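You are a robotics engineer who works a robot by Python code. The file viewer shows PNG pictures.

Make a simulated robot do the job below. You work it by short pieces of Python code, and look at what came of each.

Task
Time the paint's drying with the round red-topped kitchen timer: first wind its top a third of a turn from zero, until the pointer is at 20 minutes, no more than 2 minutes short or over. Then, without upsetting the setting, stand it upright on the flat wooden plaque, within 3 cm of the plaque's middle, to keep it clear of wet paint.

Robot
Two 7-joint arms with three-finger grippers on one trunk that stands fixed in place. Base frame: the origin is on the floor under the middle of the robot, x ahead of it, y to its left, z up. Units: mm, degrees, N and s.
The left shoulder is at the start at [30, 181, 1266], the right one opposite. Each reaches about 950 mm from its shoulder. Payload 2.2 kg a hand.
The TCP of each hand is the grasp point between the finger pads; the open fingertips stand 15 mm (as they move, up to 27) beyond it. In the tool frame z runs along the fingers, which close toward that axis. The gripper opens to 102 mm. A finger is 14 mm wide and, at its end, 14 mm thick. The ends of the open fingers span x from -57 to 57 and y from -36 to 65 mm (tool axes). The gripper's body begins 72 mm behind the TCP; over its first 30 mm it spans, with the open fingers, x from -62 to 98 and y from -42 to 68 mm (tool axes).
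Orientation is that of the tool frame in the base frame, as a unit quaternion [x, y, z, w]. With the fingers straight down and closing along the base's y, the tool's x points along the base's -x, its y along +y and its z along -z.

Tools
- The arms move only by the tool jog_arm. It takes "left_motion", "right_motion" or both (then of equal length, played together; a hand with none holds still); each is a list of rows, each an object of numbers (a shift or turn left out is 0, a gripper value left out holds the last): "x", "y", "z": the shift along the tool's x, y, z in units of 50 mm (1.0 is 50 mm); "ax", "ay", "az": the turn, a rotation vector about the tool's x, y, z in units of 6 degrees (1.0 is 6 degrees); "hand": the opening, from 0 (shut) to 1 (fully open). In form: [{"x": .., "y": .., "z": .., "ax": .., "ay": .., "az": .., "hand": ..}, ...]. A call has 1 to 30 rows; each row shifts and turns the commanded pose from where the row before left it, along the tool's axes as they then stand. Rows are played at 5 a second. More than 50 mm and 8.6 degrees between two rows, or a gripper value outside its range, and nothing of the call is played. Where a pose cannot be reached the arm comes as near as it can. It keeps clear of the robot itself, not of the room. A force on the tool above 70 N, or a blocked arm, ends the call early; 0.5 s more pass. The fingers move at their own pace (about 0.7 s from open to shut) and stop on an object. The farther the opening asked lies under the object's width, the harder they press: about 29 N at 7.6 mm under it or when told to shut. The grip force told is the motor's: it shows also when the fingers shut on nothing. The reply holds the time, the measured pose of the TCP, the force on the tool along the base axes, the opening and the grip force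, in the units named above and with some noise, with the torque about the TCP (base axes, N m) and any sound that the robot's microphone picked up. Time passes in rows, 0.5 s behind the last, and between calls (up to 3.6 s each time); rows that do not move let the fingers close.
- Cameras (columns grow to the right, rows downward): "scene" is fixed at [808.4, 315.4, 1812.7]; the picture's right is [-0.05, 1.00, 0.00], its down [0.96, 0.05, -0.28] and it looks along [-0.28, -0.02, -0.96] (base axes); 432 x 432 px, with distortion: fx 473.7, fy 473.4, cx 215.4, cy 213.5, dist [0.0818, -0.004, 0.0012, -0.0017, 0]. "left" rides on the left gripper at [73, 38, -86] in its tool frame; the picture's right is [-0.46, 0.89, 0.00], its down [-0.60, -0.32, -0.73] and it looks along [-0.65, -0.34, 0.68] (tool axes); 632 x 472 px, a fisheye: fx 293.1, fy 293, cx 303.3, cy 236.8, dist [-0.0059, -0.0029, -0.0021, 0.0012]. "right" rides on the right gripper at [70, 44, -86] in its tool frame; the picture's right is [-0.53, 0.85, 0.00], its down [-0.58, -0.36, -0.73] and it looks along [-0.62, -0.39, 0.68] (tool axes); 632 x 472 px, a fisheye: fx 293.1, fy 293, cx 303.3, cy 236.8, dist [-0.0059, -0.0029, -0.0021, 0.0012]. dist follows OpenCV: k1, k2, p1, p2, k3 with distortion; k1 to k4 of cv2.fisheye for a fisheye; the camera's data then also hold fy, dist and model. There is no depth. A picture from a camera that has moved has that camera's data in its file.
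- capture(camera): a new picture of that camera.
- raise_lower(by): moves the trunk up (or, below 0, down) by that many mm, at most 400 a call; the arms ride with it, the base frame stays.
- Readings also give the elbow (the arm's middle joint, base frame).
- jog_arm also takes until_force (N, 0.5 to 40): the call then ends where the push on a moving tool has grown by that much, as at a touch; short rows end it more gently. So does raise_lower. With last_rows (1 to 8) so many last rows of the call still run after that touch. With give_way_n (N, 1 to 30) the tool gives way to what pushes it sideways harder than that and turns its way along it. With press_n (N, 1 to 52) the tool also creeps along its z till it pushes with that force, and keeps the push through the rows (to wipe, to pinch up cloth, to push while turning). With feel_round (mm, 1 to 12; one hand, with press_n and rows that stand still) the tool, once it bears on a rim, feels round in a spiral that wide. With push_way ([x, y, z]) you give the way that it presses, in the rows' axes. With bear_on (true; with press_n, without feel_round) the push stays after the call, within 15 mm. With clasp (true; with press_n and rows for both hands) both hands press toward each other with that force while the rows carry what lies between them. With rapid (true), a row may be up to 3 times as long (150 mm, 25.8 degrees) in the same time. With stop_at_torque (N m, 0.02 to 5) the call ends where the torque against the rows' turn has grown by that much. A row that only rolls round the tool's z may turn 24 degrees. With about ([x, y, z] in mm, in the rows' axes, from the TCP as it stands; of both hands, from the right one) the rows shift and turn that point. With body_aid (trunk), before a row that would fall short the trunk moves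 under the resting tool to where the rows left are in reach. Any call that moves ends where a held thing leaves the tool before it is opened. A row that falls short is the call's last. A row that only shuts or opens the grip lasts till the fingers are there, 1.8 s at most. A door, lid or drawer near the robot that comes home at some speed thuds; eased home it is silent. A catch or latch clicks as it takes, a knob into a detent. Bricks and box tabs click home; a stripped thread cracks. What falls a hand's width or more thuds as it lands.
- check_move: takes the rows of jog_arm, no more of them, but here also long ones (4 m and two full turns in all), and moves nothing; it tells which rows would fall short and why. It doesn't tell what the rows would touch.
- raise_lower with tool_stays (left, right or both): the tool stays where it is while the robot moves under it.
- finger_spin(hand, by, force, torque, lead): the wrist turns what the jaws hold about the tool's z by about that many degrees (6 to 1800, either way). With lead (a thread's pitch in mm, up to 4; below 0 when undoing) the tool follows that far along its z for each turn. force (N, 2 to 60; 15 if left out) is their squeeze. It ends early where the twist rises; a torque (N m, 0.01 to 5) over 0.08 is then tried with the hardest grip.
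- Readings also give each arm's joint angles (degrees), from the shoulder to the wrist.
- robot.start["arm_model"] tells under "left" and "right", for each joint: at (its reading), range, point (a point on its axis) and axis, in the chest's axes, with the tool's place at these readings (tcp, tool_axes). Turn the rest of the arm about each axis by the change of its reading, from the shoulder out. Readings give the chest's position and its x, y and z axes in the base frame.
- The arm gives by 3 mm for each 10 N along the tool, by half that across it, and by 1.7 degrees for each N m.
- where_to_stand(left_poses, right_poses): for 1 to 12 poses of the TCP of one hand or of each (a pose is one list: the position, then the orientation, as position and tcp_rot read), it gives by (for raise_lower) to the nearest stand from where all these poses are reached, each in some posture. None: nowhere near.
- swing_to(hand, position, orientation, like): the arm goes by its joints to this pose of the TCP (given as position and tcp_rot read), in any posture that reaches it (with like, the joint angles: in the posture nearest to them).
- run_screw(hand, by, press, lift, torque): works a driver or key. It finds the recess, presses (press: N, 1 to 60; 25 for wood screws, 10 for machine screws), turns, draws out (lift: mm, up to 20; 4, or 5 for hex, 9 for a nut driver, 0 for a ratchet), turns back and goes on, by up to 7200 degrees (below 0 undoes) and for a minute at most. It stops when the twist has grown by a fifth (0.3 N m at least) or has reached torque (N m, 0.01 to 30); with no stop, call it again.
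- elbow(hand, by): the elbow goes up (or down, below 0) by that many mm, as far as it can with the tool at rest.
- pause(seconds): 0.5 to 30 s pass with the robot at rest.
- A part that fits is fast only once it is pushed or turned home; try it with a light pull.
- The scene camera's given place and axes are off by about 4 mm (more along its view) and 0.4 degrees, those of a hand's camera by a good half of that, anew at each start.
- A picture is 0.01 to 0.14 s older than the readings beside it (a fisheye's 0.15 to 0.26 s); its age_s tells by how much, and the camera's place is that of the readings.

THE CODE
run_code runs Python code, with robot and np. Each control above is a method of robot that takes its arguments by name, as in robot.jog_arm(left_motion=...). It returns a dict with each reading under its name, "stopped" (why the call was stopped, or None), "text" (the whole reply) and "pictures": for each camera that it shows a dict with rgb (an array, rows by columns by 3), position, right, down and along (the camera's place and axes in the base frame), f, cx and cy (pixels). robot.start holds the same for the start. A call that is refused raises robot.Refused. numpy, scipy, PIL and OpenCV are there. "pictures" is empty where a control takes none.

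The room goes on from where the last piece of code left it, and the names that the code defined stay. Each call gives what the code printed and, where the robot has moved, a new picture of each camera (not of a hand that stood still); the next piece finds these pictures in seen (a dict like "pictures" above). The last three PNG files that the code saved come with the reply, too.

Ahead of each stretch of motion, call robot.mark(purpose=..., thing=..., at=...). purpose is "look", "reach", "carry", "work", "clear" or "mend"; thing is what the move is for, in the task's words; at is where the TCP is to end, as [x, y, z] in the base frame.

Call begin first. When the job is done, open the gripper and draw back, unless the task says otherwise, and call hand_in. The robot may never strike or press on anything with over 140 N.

Request:
begin()

```text
The code runs in /workdir/runs/start0.
t: 0.0
left_position: [432.9, 438.9, 1217.2]
left_tcp_rot: [0.0, 1.0, -0.001, -0.001]
left_wrist_force: [-0.4, 0.7, 0.1]
left_torque: [-0.02, -0.01, -0.04]
left_gripper_width: 100.0
left_grip_force: 0.1
left_joint angles: [23.9, 7.6, 5.1, 100.2, -21.1, 60.3, -14.5]
left_elbow: [126.9, 342.0, 1589.0]
right_position: [492.5, 53.4, 1198.0]
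right_tcp_rot: [0.0, 1.0, -0.001, -0.001]
right_wrist_force: [-1.3, -0.3, -1.1]
right_torque: [0.0, 0.04, -0.03]
right_gripper_width: 99.6
right_grip_force: 0.0
right_joint angles: [-30.9, 25.0, 23.3, 81.4, -19.5, 62.2, 41.8]
right_elbow: [241.1, -154.1, 1558.6]
trunk travel left (down, up): [-350.0, 190.0]
chest position: [4.4, 1.8, 1264.7]
chest axes: [[1.0, 0.0004, -0.0027], [-0.0004, 1.0, -0.0015], [0.0027, 0.0015, 1.0]]
at 0 s; pictures: scene, right, left
```

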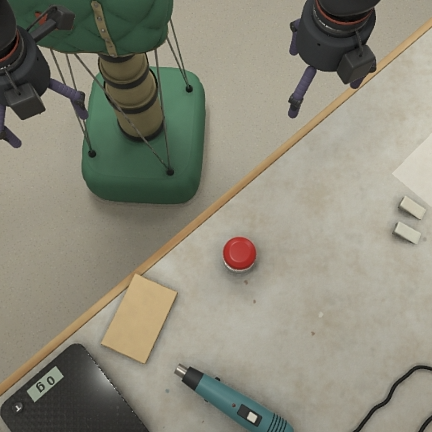

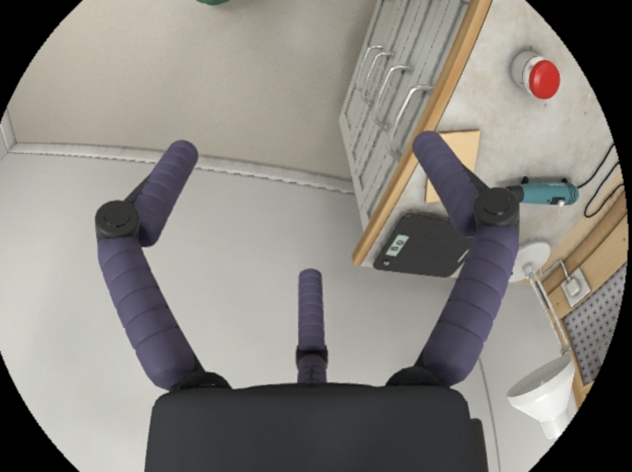

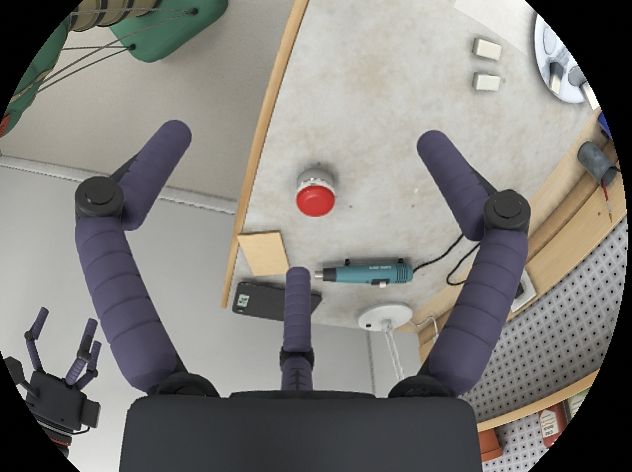

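```python
import numpy as np, cv2
from PIL import Image
S=robot.start
print(S.keys())
P=S['pictures']
for k,v in P.items():
    print(k,{a:(b if a!='rgb' else b.shape) for a,b in v.items()})
print(S['arm_model'])
def crop(p,x0,y0,x1,y1,s,name):
    im=Image.fromarray(p['rgb']).crop((x0,y0,x1,y1)).resize(((x1-x0)*s,(y1-y0)*s),Image.BICUBIC); im.save(name)
crop(P['scene'],90,210,290,380,5,'a.png')
crop(P['left'],275,150,355,230,10,'b.png')
crop(P['right'],495,35,575,115,10,'c.png')
```

```text
dict_keys(['stopped', 'text', 't', 'left_position', 'left_tcp_rot', 'left_wrist_force', 'left_torque', 'left_gripper_width', 'left_grip_force', 'left_joint angles', 'left_elbow', 'right_position', 'right_tcp_rot', 'right_wrist_force', 'right_torque', 'right_gripper_width', 'right_grip_force', 'right_joint angles', 'right_elbow', 'trunk travel left (down, up)', 'chest position', 'chest axes', 'pictures', 'arm_model'])
scene {'position': array([ 808.4,  315.4, 1812.7]), 'right': array([-0.0544,  0.9985,  0.    ]), 'down': array([ 0.9581,  0.0522, -0.2815]), 'along': array([-0.2811, -0.0153, -0.9596]), 'f': 473.7, 'cx': 215.4, 'cy': 213.5, 'fy': 473.4, 'dist': array([ 0.0818, -0.004 ,  0.0012, -0.0017,  0.    ]), 'model': 'radial', 'age_s': 0.093, 'rgb': (432, 432, 3)}
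right {'position': array([ 423. ,   97.5, 1283.2]), 'right': array([ 0.534 ,  0.8455, -0.001 ]), 'down': array([ 0.5773, -0.3638,  0.7309]), 'along': array([ 0.6176, -0.391 , -0.6825]), 'f': 293.1, 'cx': 303.3, 'cy': 236.8, 'fy': 293.0, 'dist': array([-0.0059, -0.0029, -0.0021,  0.0012]), 'model': 'fisheye', 'age_s': 0.173, 'rgb': (472, 632, 3)}
left {'position': array([ 359.9,  477.8, 1303.9]), 'right': array([ 0.4635,  0.8861, -0.0026]), 'down': array([ 0.6065, -0.3152,  0.73  ]), 'along': array([ 0.646 , -0.3399, -0.6834]), 'f': 293.1, 'cx': 303.3, 'cy': 236.8, 'fy': 293.0, 'dist': array([-0.0059, -0.0029, -0.0021,  0.0012]), 'model': 'fisheye', 'age_s': 0.239, 'rgb': (472, 632, 3)}
{'left': {'at': [23.95, 7.57, 5.14, 100.21, -21.13, 60.29, -14.48], 'range': [[-129.0, 129.0], [-84.0, 118.0], [-26.0, 95.0], [2.0, 147.0], [-164.0, 164.0], [-115.0, 115.0], [-172.0, 172.0]], 'point': [[27.0, 122.1, -155.7], [26.5, 179.3, 1.7], [48.6, 252.1, 172.7], [119.7, 341.5, 325.9], [226.4, 383.2, 302.4], [424.6, 434.5, 186.9], [424.9, 434.7, 116.9]], 'axis': [[-0.0026, 0.3415, 0.9399], [-0.405, 0.859, -0.3132], [-0.405, 0.859, -0.3132], [-0.405, 0.859, -0.3132], [-0.8431, -0.2184, 0.4914], [-0.2503, 0.9682, 0.0008], [-0.0044, -0.0019, 1.0]], 'slides': [False, False, False, False, False, False, False], 'tcp': [425.6, 435.0, -41.6], 'tool_axes': [[-1.0, -0.0003, -0.0044], [-0.0003, 1.0, 0.0019], [0.0044, 0.0019, -1.0]]}, 'right': {'at': [-30.88, 25.04, 23.32, 81.4, -19.46, 62.15, 41.79], 'range': [[-129.0, 129.0], [-84.0, 118.0], [-26.0, 95.0], [2.0, 147.0], [-164.0, 164.0], [-115.0, 115.0], [-172.0, 172.0]], 'point': [[27.0, -125.5, -156.1], [26.5, -183.2, 1.1], [94.1, -203.4, 174.6], [235.5, -156.8, 294.2], [329.4, -89.9, 274.8], [484.7, 48.9, 166.0], [485.0, 49.1, 96.0]], 'axis': [[0.0026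, 0.3443, -0.9389], [-0.514, 0.8058, 0.2941], [-0.514, 0.8058, 0.2941], [-0.514, 0.8058, 0.2941], [0.6609, 0.5906, -0.463], [-0.6668, 0.7452, -0.0013], [0.0043, 0.0022, -1.0]], 'slides': [False, False, False, False, False, False, False], 'tcp': [485.7, 49.4, -62.5], 'tool_axes': [[-1.0, -0.0005, -0.0043], [-0.0005, 1.0, 0.0022], [0.0043, 0.0022, -1.0]]}}
at 0 s; pictures: a.png, b.png, c.png
```

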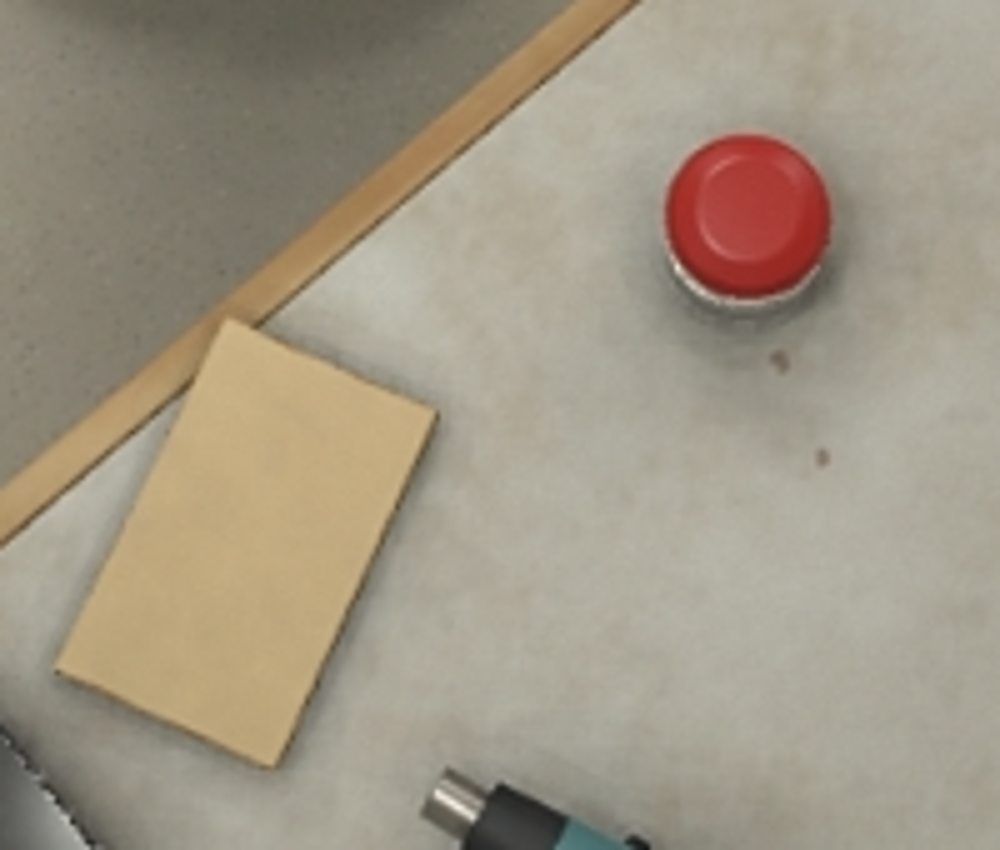

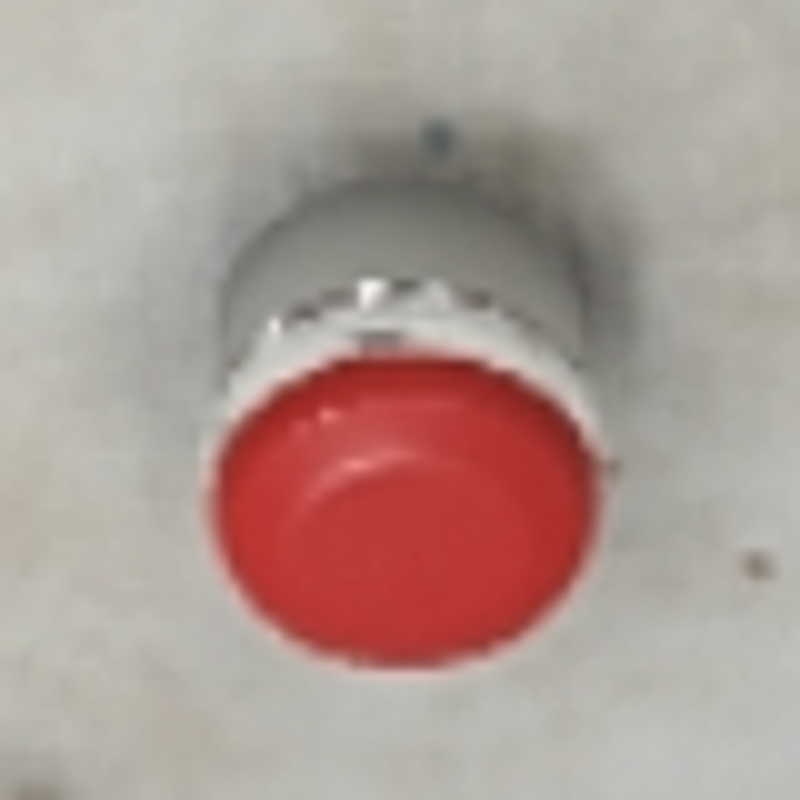

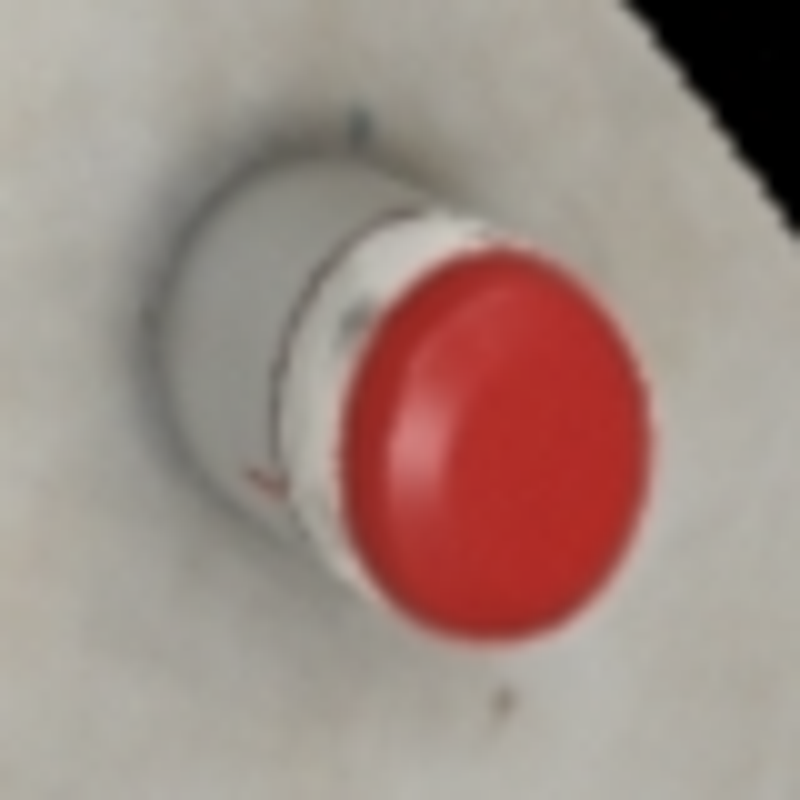

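```python
from scipy.spatial.transform import Rotation as Rot
from scipy.optimize import least_squares
def ray(p,u,v):
    K=np.array([[p['f'],0,p['cx']],[0,p['fy'],p['cy']],[0,0,1]])
    pt=np.array([[[u,v]]],float)
    if p['model']=='fisheye':
        x=(u-p['cx'])/p['f']; y=(v-p['cy'])/p['fy']; td=np.hypot(x,y); t=td
        k=p['dist']
        for i in range(30): t=td/(1+k[0]*t**2+k[1]*t**4+k[2]*t**6+k[3]*t**8)
        d=np.array([x/td*np.sin(t),y/td*np.sin(t),np.cos(t)])
    else:
        n=cv2.undistortPoints(pt,K,np.array(p['dist']))[0,0]; d=np.array([n[0],n[1],1])
    d=d[0]*p['right']+d[1]*p['down']+d[2]*p['along']
    return np.array(p['position'],float),d/np.linalg.norm(d)
def proj(p,X):
    X=np.atleast_2d(X)-p['position']
    c=np.stack([X@p['right'],X@p['down'],X@p['along']],1)
    k=p['dist']
    if p['model']=='fisheye':
        r=np.hypot(c[:,0],c[:,1]); t=np.arctan2(r,c[:,2]); td=t*(1+k[0]*t**2+k[1]*t**4+k[2]*t**6+k[3]*t**8)
        x=c[:,0]/r*td;y=c[:,1]/r*td
    else:
        a=c[:,0]/c[:,2];b=c[:,1]/c[:,2];r2=a*a+b*b;f=1+k[0]*r2+k[1]*r2**2+k[4]*r2**3
        x=a*f+2*k[2]*a*b+k[3]*(r2+2*a*a);y=b*f+k[2]*(r2+2*b*b)+2*k[3]*a*b
    return np.stack([x*p['f']+p['cx'],y*p['fy']+p['cy']],1)
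def tri(obs):
    A=np.zeros((3,3));b=np.zeros(3);R=[]
    for p,u,v in obs:
        o,d=ray(p,u,v);M=np.eye(3)-np.outer(d,d);A+=M;b+=M@o;R.append((o,M))
    X=np.linalg.solve(A,b)
    return X.round(1),[round(float(np.linalg.norm(M@(X-o))),1) for o,M in R]
def onz(p,u,v,z):
    o,d=ray(p,u,v);return o+d*(z-o[2])/d[2]
def cp(x0,y0,s,u,v): return (x0+u/s-0.5,y0+v/s-0.5)
sc,L,Rr=P['scene'],P['left'],P['right']
print('red top',tri([(sc,*cp(90,210,5,748,213)),(L,*cp(275,150,10,405,512)),(Rr,*cp(495,35,10,497,445))]))
print('spot',tri([(sc,*cp(90,210,5,780,362)),(L,*cp(275,150,10,612,467))]))
print('spot2',tri([(sc,*cp(90,210,5,822,458)),(L,*cp(275,150,10,757,567))]))
print('spot3',tri([(Rr,*cp(495,35,10,358,125)),(L,*cp(275,150,10,438,135))]))
crop(L,220,215,310,295,10,'b.png')
crop(Rr,410,120,500,210,10,'c.png')
```

```text
red top (array([629.9, 352.7, 950.6]), [3.8, 3.8, 2.2])
spot (array([675.8, 371.1, 896.7]), [5.0, 5.0])
spot2 (array([710.7, 387.1, 896.1]), [3.6, 3.6])
spot3 (array([604.2, 377.9, 893.7]), [2.0, 2.0])
at 0 s; pictures: b.png, c.png
```

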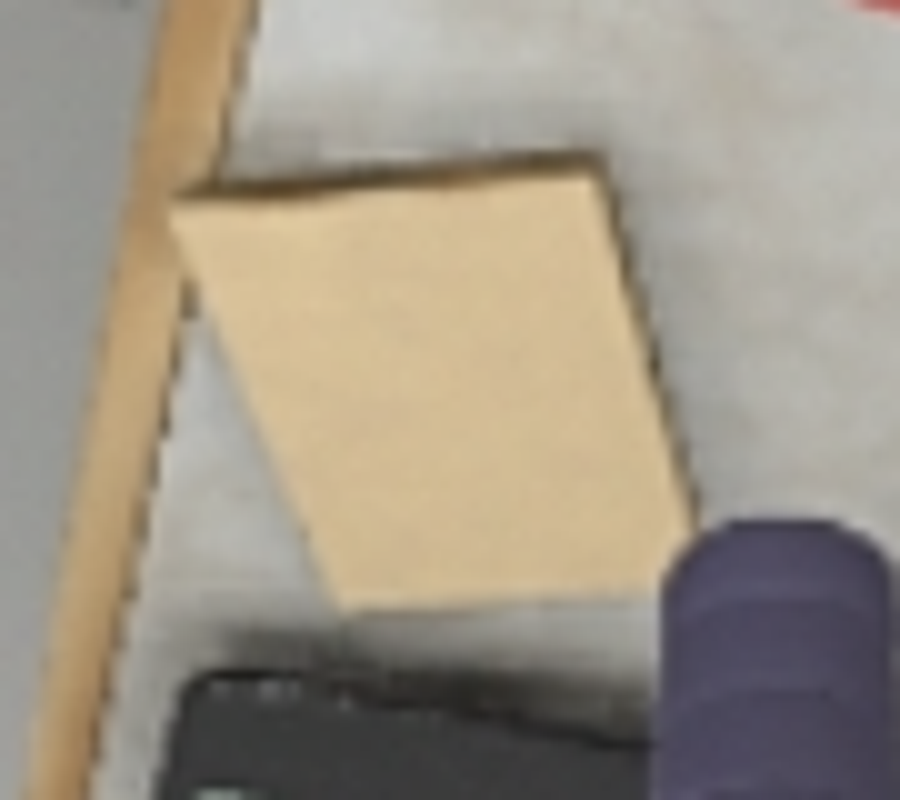

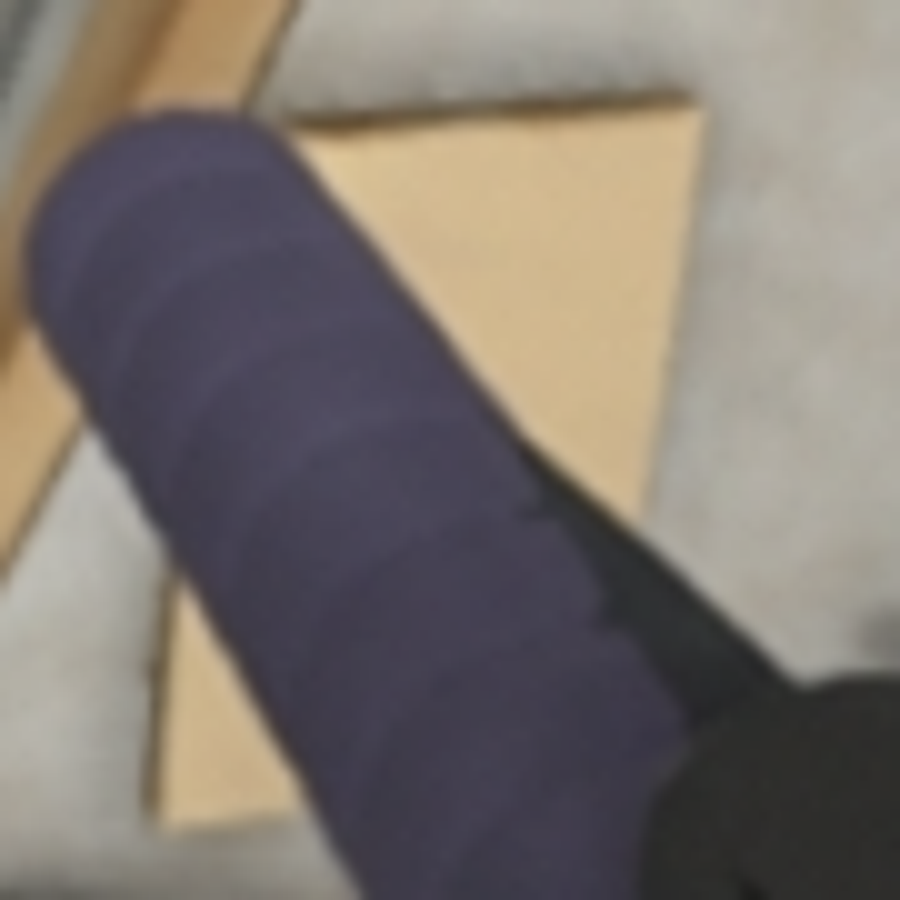

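```python
c1=tri([(sc,*cp(90,210,5,228,316)),(L,*cp(220,215,10,170,207))])
c2=tri([(sc,*cp(90,210,5,437,411)),(L,*cp(220,215,10,595,175)),(Rr,*cp(410,120,10,705,107))])
c3=tri([(sc,*cp(90,210,5,55,668)),(L,*cp(220,215,10,343,613)),(Rr,*cp(410,120,10,160,830))])
print(c1,c2,c3)
for z in (895,900,905):
    cs=[onz(sc,*cp(90,210,5,*q),z) for q in [(228,316),(437,411),(273,767),(55,668)]]
    print(z,np.round(cs,1),np.mean(cs,0))
def avg(cam,n=8):
    ps=[robot.capture(camera=cam)['pictures'][cam] for i in range(n)]
    p=dict(ps[-1]); p['rgb']=np.mean([q['rgb'].astype(float) for q in ps],0).round().astype(np.uint8)
    p['position']=np.mean([q['position'] for q in ps],0)
    return p
La,Ra,Sa=avg('left'),avg('right'),avg('scene')
crop(La,285,160,345,225,14,'a.png');crop(Ra,503,42,568,107,14,'b.png');crop(Sa,215,230,265,280,16,'c.png')
```

```text
(array([670.9, 156.6, 902.9]), [3.8, 3.8]) (array([702.4, 240.8, 907.3]), [4.3, 3.5, 2.1]) (array([801.7, 110.5, 907.4]), [5.2, 3.4, 2.4])
895 [[667.5 151.9 895. ]
 [699.8 235.5 895. ]
 [831.1 186.2 895. ]
 [800.4 102.5 895. ]] [749.7125373  169.02730999 895.        ]
900 [[668.3 152.8 900. ]
 [700.4 236.  900. ]
 [831.  186.9 900. ]
 [800.4 103.7 900. ]] [750.03229028 169.82480749 900.        ]
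905 [[669.1 153.7 905. ]
 [701.  236.4 905. ]
 [830.9 187.6 905. ]
 [800.5 104.8 905. ]] [750.35204327 170.62230498 905.        ]
at 0 s; pictures: a.png, b.png, c.png
```

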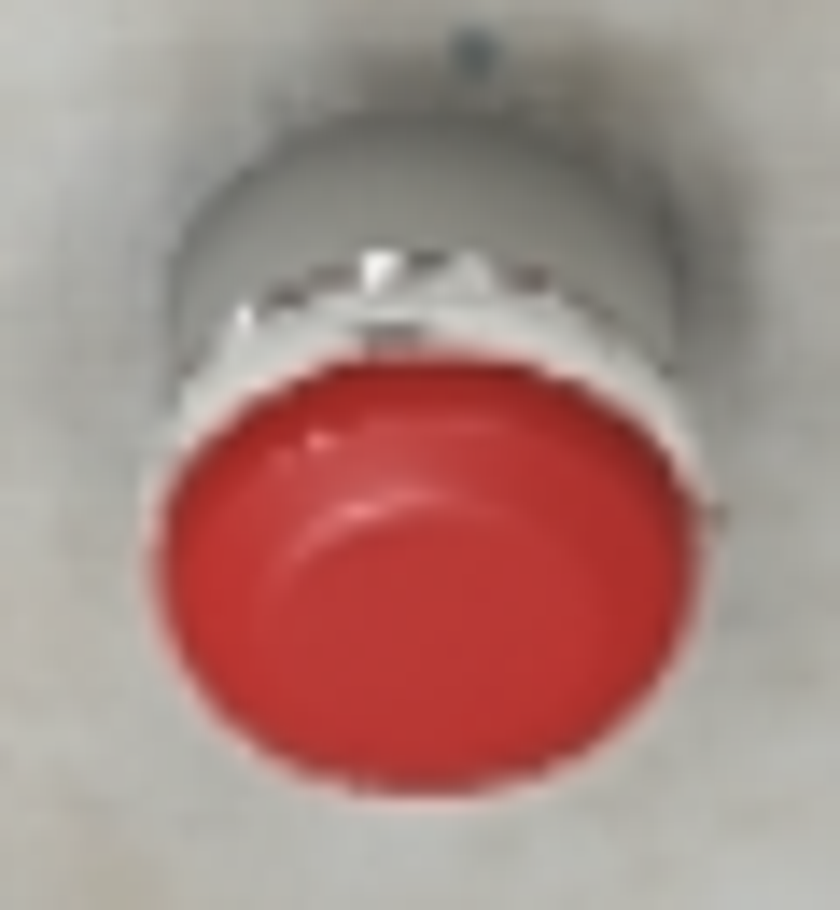

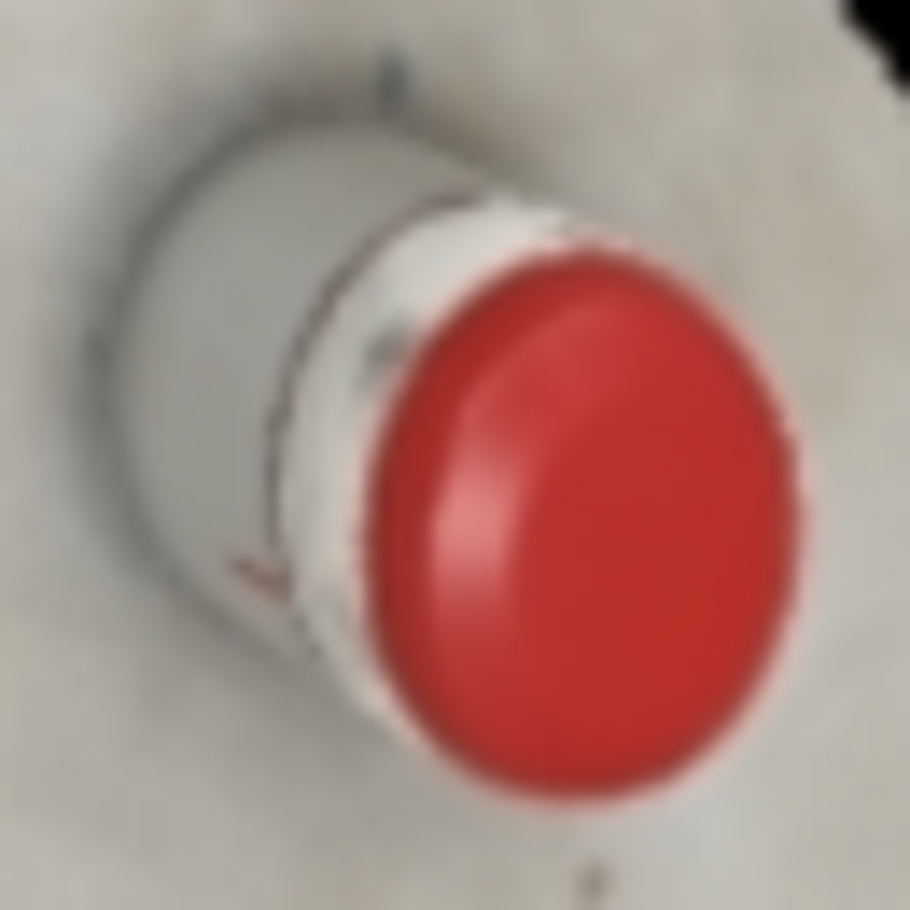

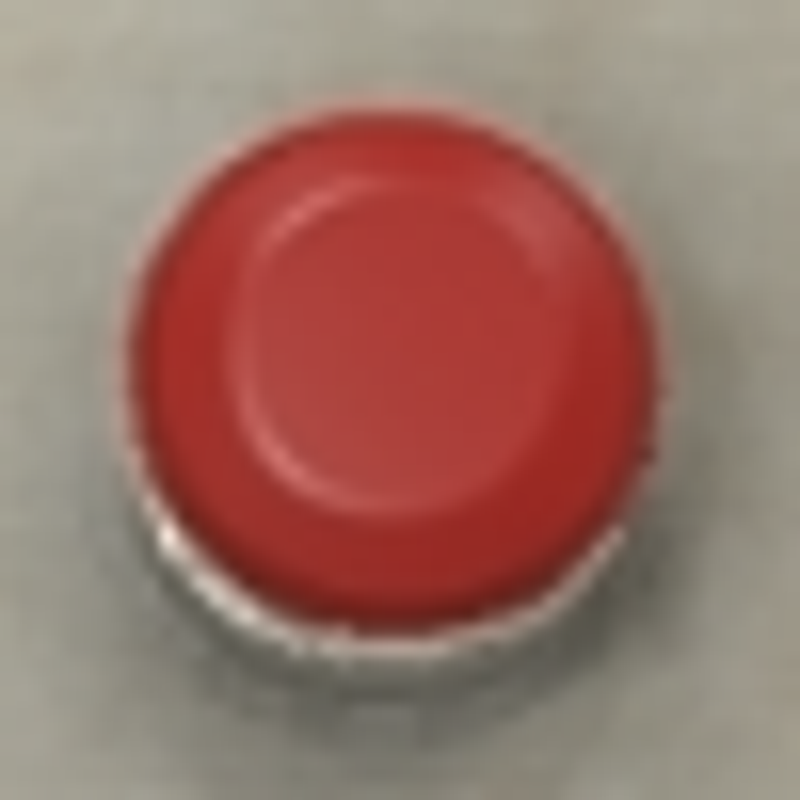

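```python
def toolR(q): return Rot.from_quat(q).as_matrix()
Rt=toolR(S['left_tcp_rot']); pt=np.array(S['left_position'])
def finger_pt(p,Rt,pt,az,u,v):
    o,d=ray(p,u,v); o=Rt.T@(o-pt); d=Rt.T@d
    n=np.array([-np.sin(np.radians(az)),np.cos(np.radians(az)),0])
    X=o-d*(o@n)/(d@n); return np.round([np.hypot(X[0],X[1]),X[2]],1)
for az,pts in [(90,[(432,146),(450,185),(470,222),(506,210)]),(330,[(176,136),(155,170),(132,212),(98,195)])]:
    print(az,[finger_pt(La,Rt,pt,az,*q) for q in pts])
# timer rings from two hand cameras
def ringres(p,c,z,r,pts):
    return [np.hypot(*(onz(p,u,v,z)[:2]-c))-r for u,v in pts]
cl=lambda q:[cp(285,160,14,*a) for a in q]; cr=lambda q:[cp(503,42,14,*a) for a in q]
botL=cl([(420,112),(300,142),(215,205),(175,280),(550,140),(640,205)]);botR=cr([(330,122),(220,160),(140,250),(112,370),(140,510),(220,610)])
seamL=cl([(430,262),(320,278),(280,300),(535,278),(620,335)]);seamR=cr([(460,198),(380,238),(310,330),(273,450),(285,570),(315,650)])
redL=cl([(430,352),(300,375),(200,450),(560,375),(655,450)]);redR=cr([(560,250),(470,295),(400,390),(365,520),(385,660)])
def f(x):
    c=x[:2];r=x[2]
    return np.concatenate([ringres(La,c,x[3],r,botL),ringres(Ra,c,x[3],r,botR),ringres(La,c,x[4],r,seamL),ringres(Ra,c,x[4],r,seamR),ringres(La,c,x[5],r,redL),ringres(Ra,c,x[5],r,redR)])
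o=least_squares(f,[630,353,31,895,927,943]);print(o.x.round(1),np.round(o.fun,1))
C=o.x[:2];RAD=o.x[2]
def oncyl(p,u,v,C,r):
    o,d=ray(p,u,v);a=d[:2]@d[:2];b=2*d[:2]@(o[:2]-C);c=(o[:2]-C)@(o[:2]-C)-r*r
    t=(-b-np.sqrt(b*b-4*a*c))/(2*a);X=o+t*d
    return round(np.degrees(np.arctan2(X[1]-C[1],X[0]-C[0])),1),round(X[2],1)
print('pointer',oncyl(Ra,*cp(503,42,14,258,578),C,RAD),'numR',oncyl(Ra,*cp(503,42,14,388,350),C,RAD),'numL',oncyl(La,*cp(285,160,14,390,332),C,RAD))
def quat_yaw(y): return (Rot.from_euler('z',y,degrees=True)*Rot.from_quat([0,1,0,0])).as_quat().tolist()
for xy in [(752,174),(745,174),(738,174)]:
    r=robot.where_to_stand(left_poses=[[630,353,950]+quat_yaw(0),[630,353,950]+quat_yaw(-120),[*xy,960]+quat_yaw(-120),[*xy,1000]+quat_yaw(-120)])
    print(xy,r['text'])
```

```text
90 [array([61.1, 16.2]), array([58.8, -9.7]), array([ 58.7, -28.4]), array([ 71.7, -28.9])]
330 [array([61.1, 16.6]), array([60.4, -7.8]), array([ 59.7, -29.1]), array([ 72.4, -28.3])]
[633.9 356.7  32.2 900.9 930.9 947.5] [ 1.9  1.7  1.3  0.6  0.7 -0.3 -3.3 -2.7 -0.7 -0.   0.2  0.8  1.5  2.3
  1.8  0.8 -1.4 -2.2 -1.8 -1.3 -0.2 -0.2  0.5  1.4  2.4  1.8  0.5 -1.9
 -2.4 -1.6 -0.7  0.1  0.1]
pointer (np.float64(-76.4), np.float64(924.1)) numR (np.float64(-137.4), np.float64(944.3)) numL (np.float64(164.6), np.float64(941.1))
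(752, 174) by: None
(745, 174) by: None
(738, 174) by: None
at 0 s; pictures: scene
```

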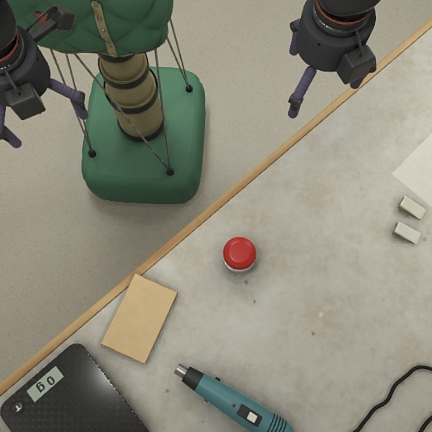

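```python
def quat_lean(yaw,lean,az):
    # tool z leans outward (toward azimuth az) by lean degrees
    ax=np.array([np.sin(np.radians(az)),-np.cos(np.radians(az)),0])
    return (Rot.from_rotvec(ax*np.radians(lean))*Rot.from_quat(quat_yaw(yaw))).as_quat().tolist()
print(Rot.from_quat(quat_lean(0,10,0)).as_matrix()[:,2])
print('timer',robot.where_to_stand(left_poses=[[632,355,950]+quat_yaw(0),[632,355,950]+quat_yaw(-120)])['text'])
for x in (700,710,720,730,740,750):
    print(x,[ (l,robot.where_to_stand(left_poses=[[x,174,965]+quat_lean(-120,l,0)])['text']) for l in (0,3,6,10,15)])
for l in (0,15,30,45,60):
    print('right',l,robot.where_to_stand(right_poses=[[632,355,920]+quat_lean(0,l,42)])['text'],robot.where_to_stand(right_poses=[[752,174,930]+quat_lean(0,l,26)])['text'])
```

```text
[ 0.17364818  0.         -0.98480775]
timer by: -100.0
700 [(0, 'by: 0.0'), (3, 'by: 0.0'), (6, 'by: 0.0'), (10, 'by: 0.0'), (15, 'by: 0.0')]
710 [(0, 'by: 0.0'), (3, 'by: 0.0'), (6, 'by: 0.0'), (10, 'by: 0.0'), (15, 'by: 0.0')]
720 [(0, 'by: None'), (3, 'by: 0.0'), (6, 'by: 0.0'), (10, 'by: 0.0'), (15, 'by: 0.0')]
730 [(0, 'by: None'), (3, 'by: -100.0'), (6, 'by: 0.0'), (10, 'by: 0.0'), (15, 'by: 0.0')]
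740 [(0, 'by: None'), (3, 'by: None'), (6, 'by: -100.0'), (10, 'by: 0.0'), (15, 'by: 0.0')]
750 [(0, 'by: None'), (3, 'by: None'), (6, 'by: None'), (10, 'by: 0.0'), (15, 'by: 0.0')]
right 0 by: None by: None
right 15 by: None by: None
right 30 by: None by: None
right 45 by: -100.0 by: -100.0
right 60 by: -200.0 by: -200.0
at 0 s; pictures: scene
```

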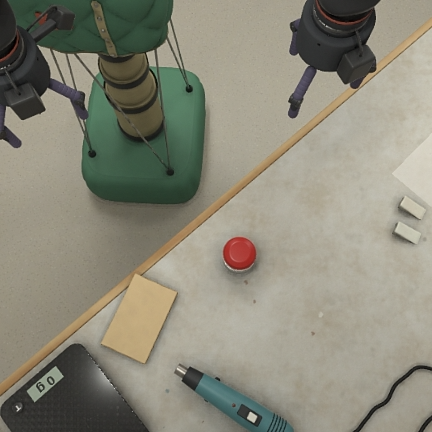

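```python
AM=S['arm_model']
def fk(side,q,chestp,chestR=np.eye(3),pts=False):
    m=AM[side];Rm=np.eye(3);t=np.zeros(3);out=[]
    for i in range(7):
        a=np.array(m['axis'][i]);a/=np.linalg.norm(a);p=np.array(m['point'][i])
        out.append(chestR@(Rm@p+t)+chestp)
        Ri=Rot.from_rotvec(a*np.radians(q[i]-m['at'][i])).as_matrix()
        t=Rm@(p-Ri@p)+t;Rm=Rm@Ri
    X=chestR@(Rm@np.array(m['tcp'])+t)+chestp;Rr_=chestR@Rm@np.array(m['tool_axes']).T
    return (X,Rr_,out) if pts else (X,Rr_)
cp0=np.array(S['chest position']);cR=np.array(S['chest axes']).T
print(fk('left',S['left_joint angles'],cp0,cR)[0],S['left_position'])
def ik(side,X,Rd,q0,dz=0):
    rg=np.array(AM[side]['range'])
    def f(q):
        x,R_=fk(side,q,cp0+[0,0,dz],cR)
        return np.concatenate([x-X,300*Rot.from_matrix(R_@Rd.T).as_rotvec(),0.003*(q-q0)])
    o=least_squares(f,np.clip(q0,rg[:,0]+.1,rg[:,1]-.1),bounds=(rg[:,0],rg[:,1]))
    return o.x.round(0),np.linalg.norm(o.fun[:3]).round(1),np.degrees(np.linalg.norm(o.fun[3:6])/300).round(1)
q0=np.array(S['left_joint angles'])
for dz in (0,-50,-100):
  print(dz,'timer',ik('left',np.array([632,355,950]),toolR(quat_yaw(0)),q0,dz))
  for x in (720,730,740,750):
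    print(dz,x,ik('left',np.array([x,174,962]),toolR(quat_yaw(-120)),q0,dz))
def row_between(p0,R0,p1,R1):
    d=R0.T@(np.array(p1)-p0)/50; r=Rot.from_matrix(R0.T@R1).as_rotvec(degrees=True)/6
    return dict(x=float(d[0]),y=float(d[1]),z=float(d[2]),ax=float(r[0]),ay=float(r[1]),az=float(r[2]))
def rows_through(p0,R0,poses):
    rows=[];p0=np.array(p0,float)
    for p1,R1 in poses:
        rows.append(row_between(p0,R0,p1,R1));p0=np.array(p1,float);R0=R1
    return rows
Y=lambda y:toolR(quat_yaw(y))
for x in (720,730,740,750):
    print(x,robot.check_move(left_motion=rows_through(pt,Rt,[([632,355,1020],Y(0)),([632,355,950],Y(0)),([632,355,950],Y(-120)),([632,355,990],Y(-120)),([x,174,990],Y(-120)),([x,174,960],Y(-120))]))['text'])
```

```text
[ 430.08521846  436.58139196 1221.51370977] [432.9, 438.9, 1217.2]
0 timer (array([ 18.,  55.,   7.,  66., -26.,  48.,  -1.]), np.float64(0.0), np.float64(0.0))
0 720 (array([   2.,   75.,   -2.,   47.,  -23.,   61., -110.]), np.float64(0.0), np.float64(0.0))
0 730 (array([   2.,   79.,   -4.,   42.,  -22.,   64., -112.]), np.float64(0.0), np.float64(0.0))
0 740 (array([   2.,   83.,   -6.,   36.,  -22.,   68., -113.]), np.float64(0.0), np.float64(0.0))
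0 750 (array([   2.,   90.,   -9.,   26.,  -21.,   73., -115.]), np.float64(0.0), np.float64(0.0))
-50 timer (array([ 16.,  50.,   6.,  68., -25.,  52.,  -1.]), np.float64(0.0), np.float64(0.0))
-50 720 (array([   0.,   70.,   -2.,   49.,  -22.,   65., -110.]), np.float64(0.0), np.float64(0.0))
-50 730 (array([   0.,   74.,   -4.,   44.,  -22.,   67., -111.]), np.float64(0.0), np.float64(0.0))
-50 740 (array([   0.,   78.,   -5.,   39.,  -21.,   70., -113.]), np.float64(0.0), np.float64(0.0))
-50 750 (array([   0.,   83.,   -8.,   31.,  -21.,   75., -114.]), np.float64(0.0), np.float64(0.0))
-100 timer (array([ 15.,  46.,   5.,  70., -24.,  56.,  -2.]), np.float64(0.0), np.float64(0.0))
-100 720 (array([  -1.,   67.,   -3.,   49.,  -22.,   69., -110.]), np.float64(0.0), np.float64(0.0))
-100 730 (array([  -1.,   70.,   -4.,   45.,  -21.,   71., -112.]), np.float64(0.0), np.float64(0.0))
-100 740 (array([  -1.,   74.,   -6.,   39.,  -21.,   74., -113.]), np.float64(0.0), np.float64(0.0))
-100 750 (array([  -1.,   79.,   -8.,   31.,  -20.,   79., -115.]), np.float64(0.0), np.float64(0.0))
720 every row is in reach
730 every row is in reach
740 every row is in reach
750 every row is in reach
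at 0 s; pictures: scene
```

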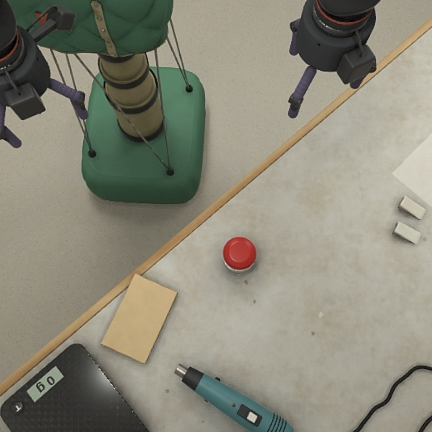

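```python
from scipy.spatial.transform import Slerp
def ease(n):
    t=np.arange(1,n+1)/n; return 0.5-0.5*np.cos(np.pi*t)
def bez(ctrl,s):
    c=np.array(ctrl,float)
    while len(c)>1: c=c[:-1]*(1-s)+c[1:]*s
    return c[0]
def path_rows(p0,R0,ctrl,R1,n,hand=None,h0=1.0):
    sl=Slerp([0,1],Rot.from_matrix([R0,R1]));ss=np.clip(ease(n),0,1)
    poses=[(bez([p0]+ctrl,s),sl(s).as_matrix()) for s in ss]
    rows=rows_through(p0,R0,poses)
    if hand is not None:
        for r_,s in zip(rows,ss): r_['hand']=float(h0+(hand-h0)*s)
    return rows
def show(r):
    print(r['text'])
cur_p,cur_R=pt.copy(),Rt.copy()
tgt=np.array([632,355,1010.]);R1=Y(10)
rows=path_rows(cur_p,cur_R,[[600,368,1130],tgt],R1,11)
print(max(np.linalg.norm([r['x'],r['y'],r['z']]) for r in rows),robot.check_move(left_motion=rows)['text'])
robot.mark(purpose='reach',thing='red-topped kitchen timer',at=tgt.tolist())
r=robot.jog_arm(left_motion=rows);show(r)
cur_p,cur_R=tgt,R1
L1=avg('left',6)
uv=proj(L1,[632,355,935])[0];print(uv)
u,v=uv.astype(int)
crop(L1,u-80,v-80,u+80,v+80,6,'a.png')
```

```text
0.8861946050931419 every row is in reach
t: 3.7
left_position: [630.3, 352.8, 1012.9]
left_tcp_rot: [-0.086, 0.996, -0.002, 0.002]
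left_wrist_force: [0.3, -0.3, 0.4]
left_torque: [0.04, -0.02, 0.02]
left_gripper_width: 100.0
left_grip_force: 0.0
left_joint angles: [15.8, 46.7, 8.8, 68.7, -24.4, 52.3, 8.5]
left_elbow: [329.3, 331.7, 1428.4]
right_position: [491.8, 52.3, 1198.2]
right_tcp_rot: [-0.001, 1.0, -0.001, -0.001]
right_wrist_force: [0.8, -0.6, -0.7]
right_torque: [-0.01, 0.01, -0.01]
right_gripper_width: 99.6
right_grip_force: 0.1
right_joint angles: [-31.0, 24.9, 23.4, 81.6, -19.5, 62.2, 41.9]
right_elbow: [240.6, -153.1, 1558.5]
left joints allow a turn about the tool's z of: [180.0, -160.0]
trunk travel left (down, up): [-350.0, 190.0]
chest position: [4.4, 1.6, 1265.3]
chest axes: [[1.0, 0.0, -0.0035], [0.0, 1.0, -0.0013], [0.0035, 0.0013, 1.0]]
[302.02479128 133.19809152]
at 4 s; pictures: scene, left, a.png
```

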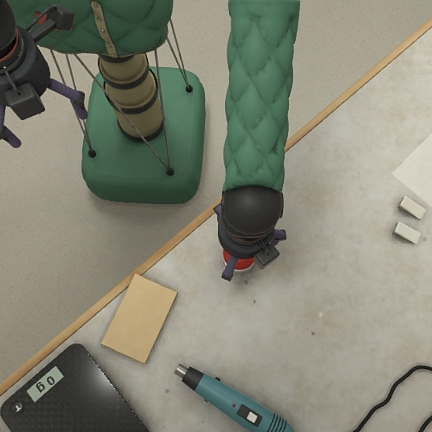

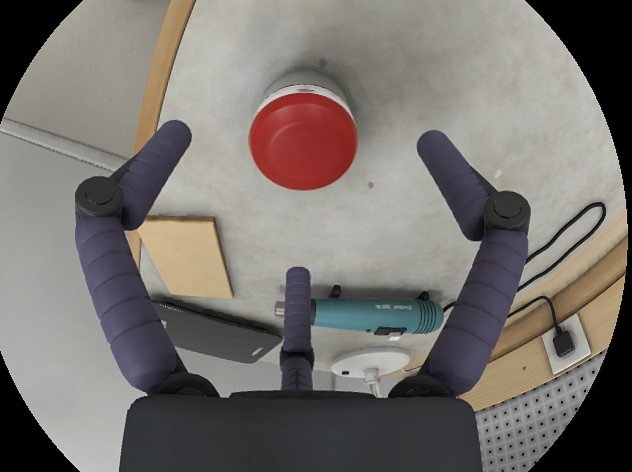

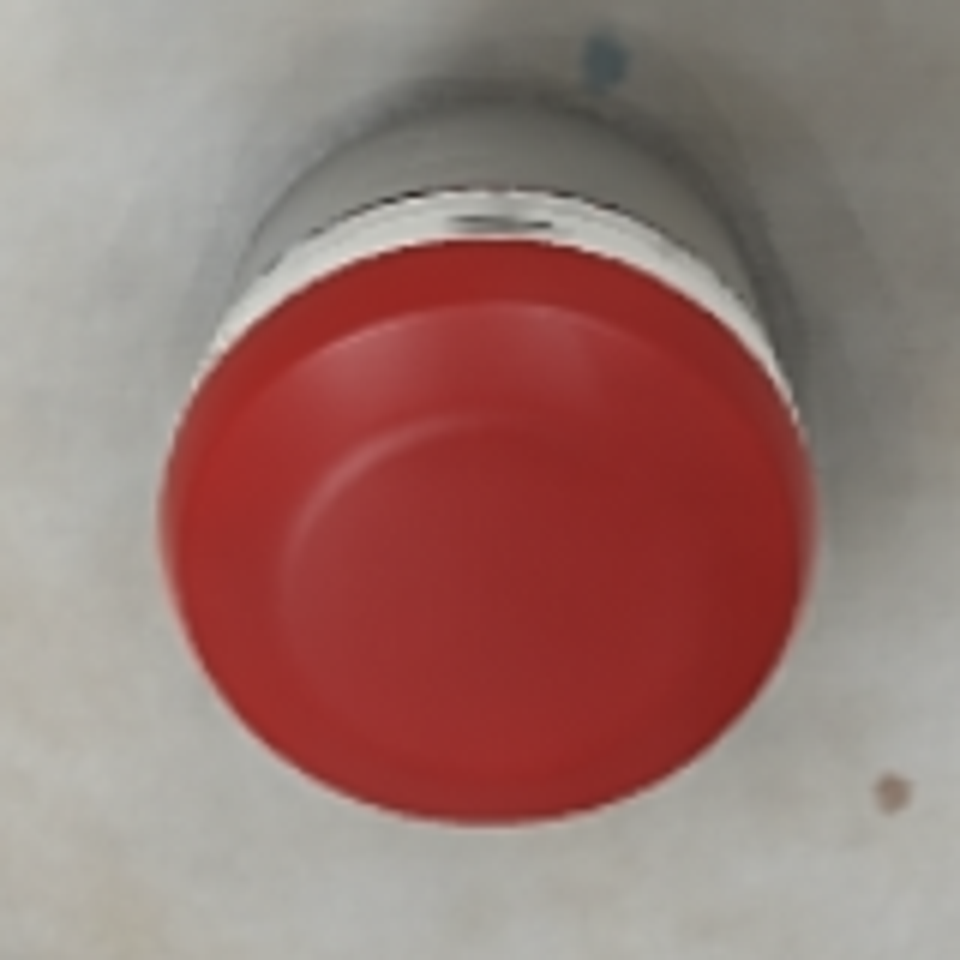

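```python
x0,y0=u-80,v-80
c6=lambda q:[cp(x0,y0,6,*a) for a in q]
print('spot blue',tri([(La,*cp(285,160,14,474,55)),(L1,*cp(x0,y0,6,604,60))]), 'spot brown',tri([(La,*cp(285,160,14,716,514)),(L1,*cp(x0,y0,6,892,793))]))
print('spot blue R',tri([(Ra,*cp(503,42,14,392,78)),(L1,*cp(x0,y0,6,604,60))]))
bot1=c6([(500,97),(400,112),(310,168),(250,250),(600,115),(680,175),(735,245)])
seam1=c6([(490,187),(400,196),(330,222),(270,268),(580,197),(660,232),(720,283)])
red1=c6([(490,238),(400,249),(320,280),(250,330),(580,246),(660,277),(740,340)])
sh1=c6([(500,301),(420,308),(350,335),(580,311),(650,345)])
top1=c6([(470,418),(400,430),(330,475),(287,560),(560,428)])
def f(x):
    c=x[:2];r=x[2]
    return np.concatenate([ringres(La,c,x[3],r,botL),ringres(L1,c,x[3],r,bot1),ringres(La,c,x[4],r,seamL),ringres(L1,c,x[4],r,seam1),ringres(La,c,x[5],r,redL),ringres(L1,c,x[5],r,red1)])
o=least_squares(f,[630,353,31,895,927,943]);print(o.x.round(1),np.round(o.fun,1))
# silhouette of red
def redmask(p):
    a=p['rgb'].astype(float);return (a[...,0]-0.5*(a[...,1]+a[...,2]))
from skimage import measure
```

```text
spot blue (array([601. , 378.6, 896.7]), [0.3, 0.3]) spot brown (array([647.3, 388.2, 958.4]), [14.2, 14.2])
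spot blue R (array([603.6, 378.2, 895.4]), [2.1, 2.1])
[631.2 356.1  30.7 898.8 930.  946.6] [-0.1 -0.7 -0.6 -0.4 -0.1  0.7  0.7  0.7  0.2  0.3  1.   0.2  0.7  0.3
  0.6  0.1  0.4 -0.7 -0.8 -0.3  0.1  0.1 -0.5 -0.4 -0.4  0.1  0.6  0.3
  0.2 -0.6 -0.5 -0.4 -0.3  0.1 -0.2 -0.1 -0.1]
Traceback (most recent call last):
  File "code8", line 18, in <module>
    from skimage import measure
ModuleNotFoundError: No module named 'skimage'
at 4 s; pictures: none, as the robot has not moved
```

```python
def unroll(p,C,r,az0,az1,z0,z1,name=None,s=12):
    az=np.radians(np.arange(az0,az1,np.degrees(1/s/r)));z=np.arange(z1,z0,-1/s)
    A,Z=np.meshgrid(az,z)
    X=np.stack([C[0]+r*np.cos(A),C[1]+r*np.sin(A),Z],-1).reshape(-1,3)
    uv=proj(p,X).reshape(*A.shape,2).astype(np.float32)
    im=cv2.remap(p['rgb'],uv[...,0],uv[...,1],cv2.INTER_CUBIC)
    for a in range(int(np.ceil(az0/10))*10,int(az1),10):
        x=int(np.radians(a-az0)*r*s);cv2.line(im,(x,im.shape[0]-10),(x,im.shape[0]),(0,0,255),1);cv2.putText(im,str(a),(x-14,im.shape[0]-14),0,0.4,(0,0,255),1)
    if name: Image.fromarray(im).save(name)
    return im
C=o.x[:2].copy();RAD=o.x[2]
for nm,q in (('shoulder',sh1),('top',top1)):
    for z in (950,955,960,965):
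        print(nm,z,np.round(np.array(ringres(L1,C,z,0,q)),1))
outl=c6([(160,520),(180,625),(250,735),(370,807),(490,826),(620,805),(730,730),(800,620),(818,520)])
for z in (950,955,960,965): print('outline',z,np.round(np.array(ringres(L1,C,z,0,outl)),1))
print('spot brown',tri([(La,*cp(275,150,10,757,567)),(L1,*cp(x0,y0,6,892,793))]),tri([(La,*cp(285,160,14,716,514)),(L1,*cp(x0,y0,6,892,793))]))
a=unroll(L1,C,RAD,100,230,915,960);b=unroll(La,C,RAD,100,230,915,960)
Image.fromarray(np.vstack([a,b])).save('a.png')
R1a=avg('right',8)
unroll(R1a,C+[2.5,0],RAD,-200,-50,900,960,'b.png')
crop(R1a,470,10,600,140,7,'c.png')
```

```text
shoulder 950 [25.3 25.4 25.4 25.6 25.4]
shoulder 955 [27.2 27.2 27.  27.4 26.9]
shoulder 960 [29.1 29.1 28.6 29.2 28.5]
shoulder 965 [31.  30.9 30.3 31.  30.1]
top 950 [13.7 14.9 16.9 19.7 14. ]
top 955 [15.9 16.8 17.7 19.  16.1]
top 960 [18.2 18.7 18.9 18.8 18.2]
top 965 [20.5 20.8 20.4 19.  20.4]
outline 950 [31.7 32.  33.4 34.4 34.5 34.4 32.7 31.5 31.3]
outline 955 [31.1 30.3 30.5 30.7 30.6 30.8 29.9 29.9 30.7]
outline 960 [30.7 28.9 27.8 27.  26.7 27.1 27.2 28.5 30.3]
outline 965 [30.6 27.7 25.3 23.5 22.8 23.6 24.8 27.5 30.2]
spot brown (array([714.6, 390.3, 895. ]), [1.3, 1.3]) (array([647.3, 388.2, 958.4]), [14.2, 14.2])
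at 4 s; pictures: a.png, b.png, c.png
```

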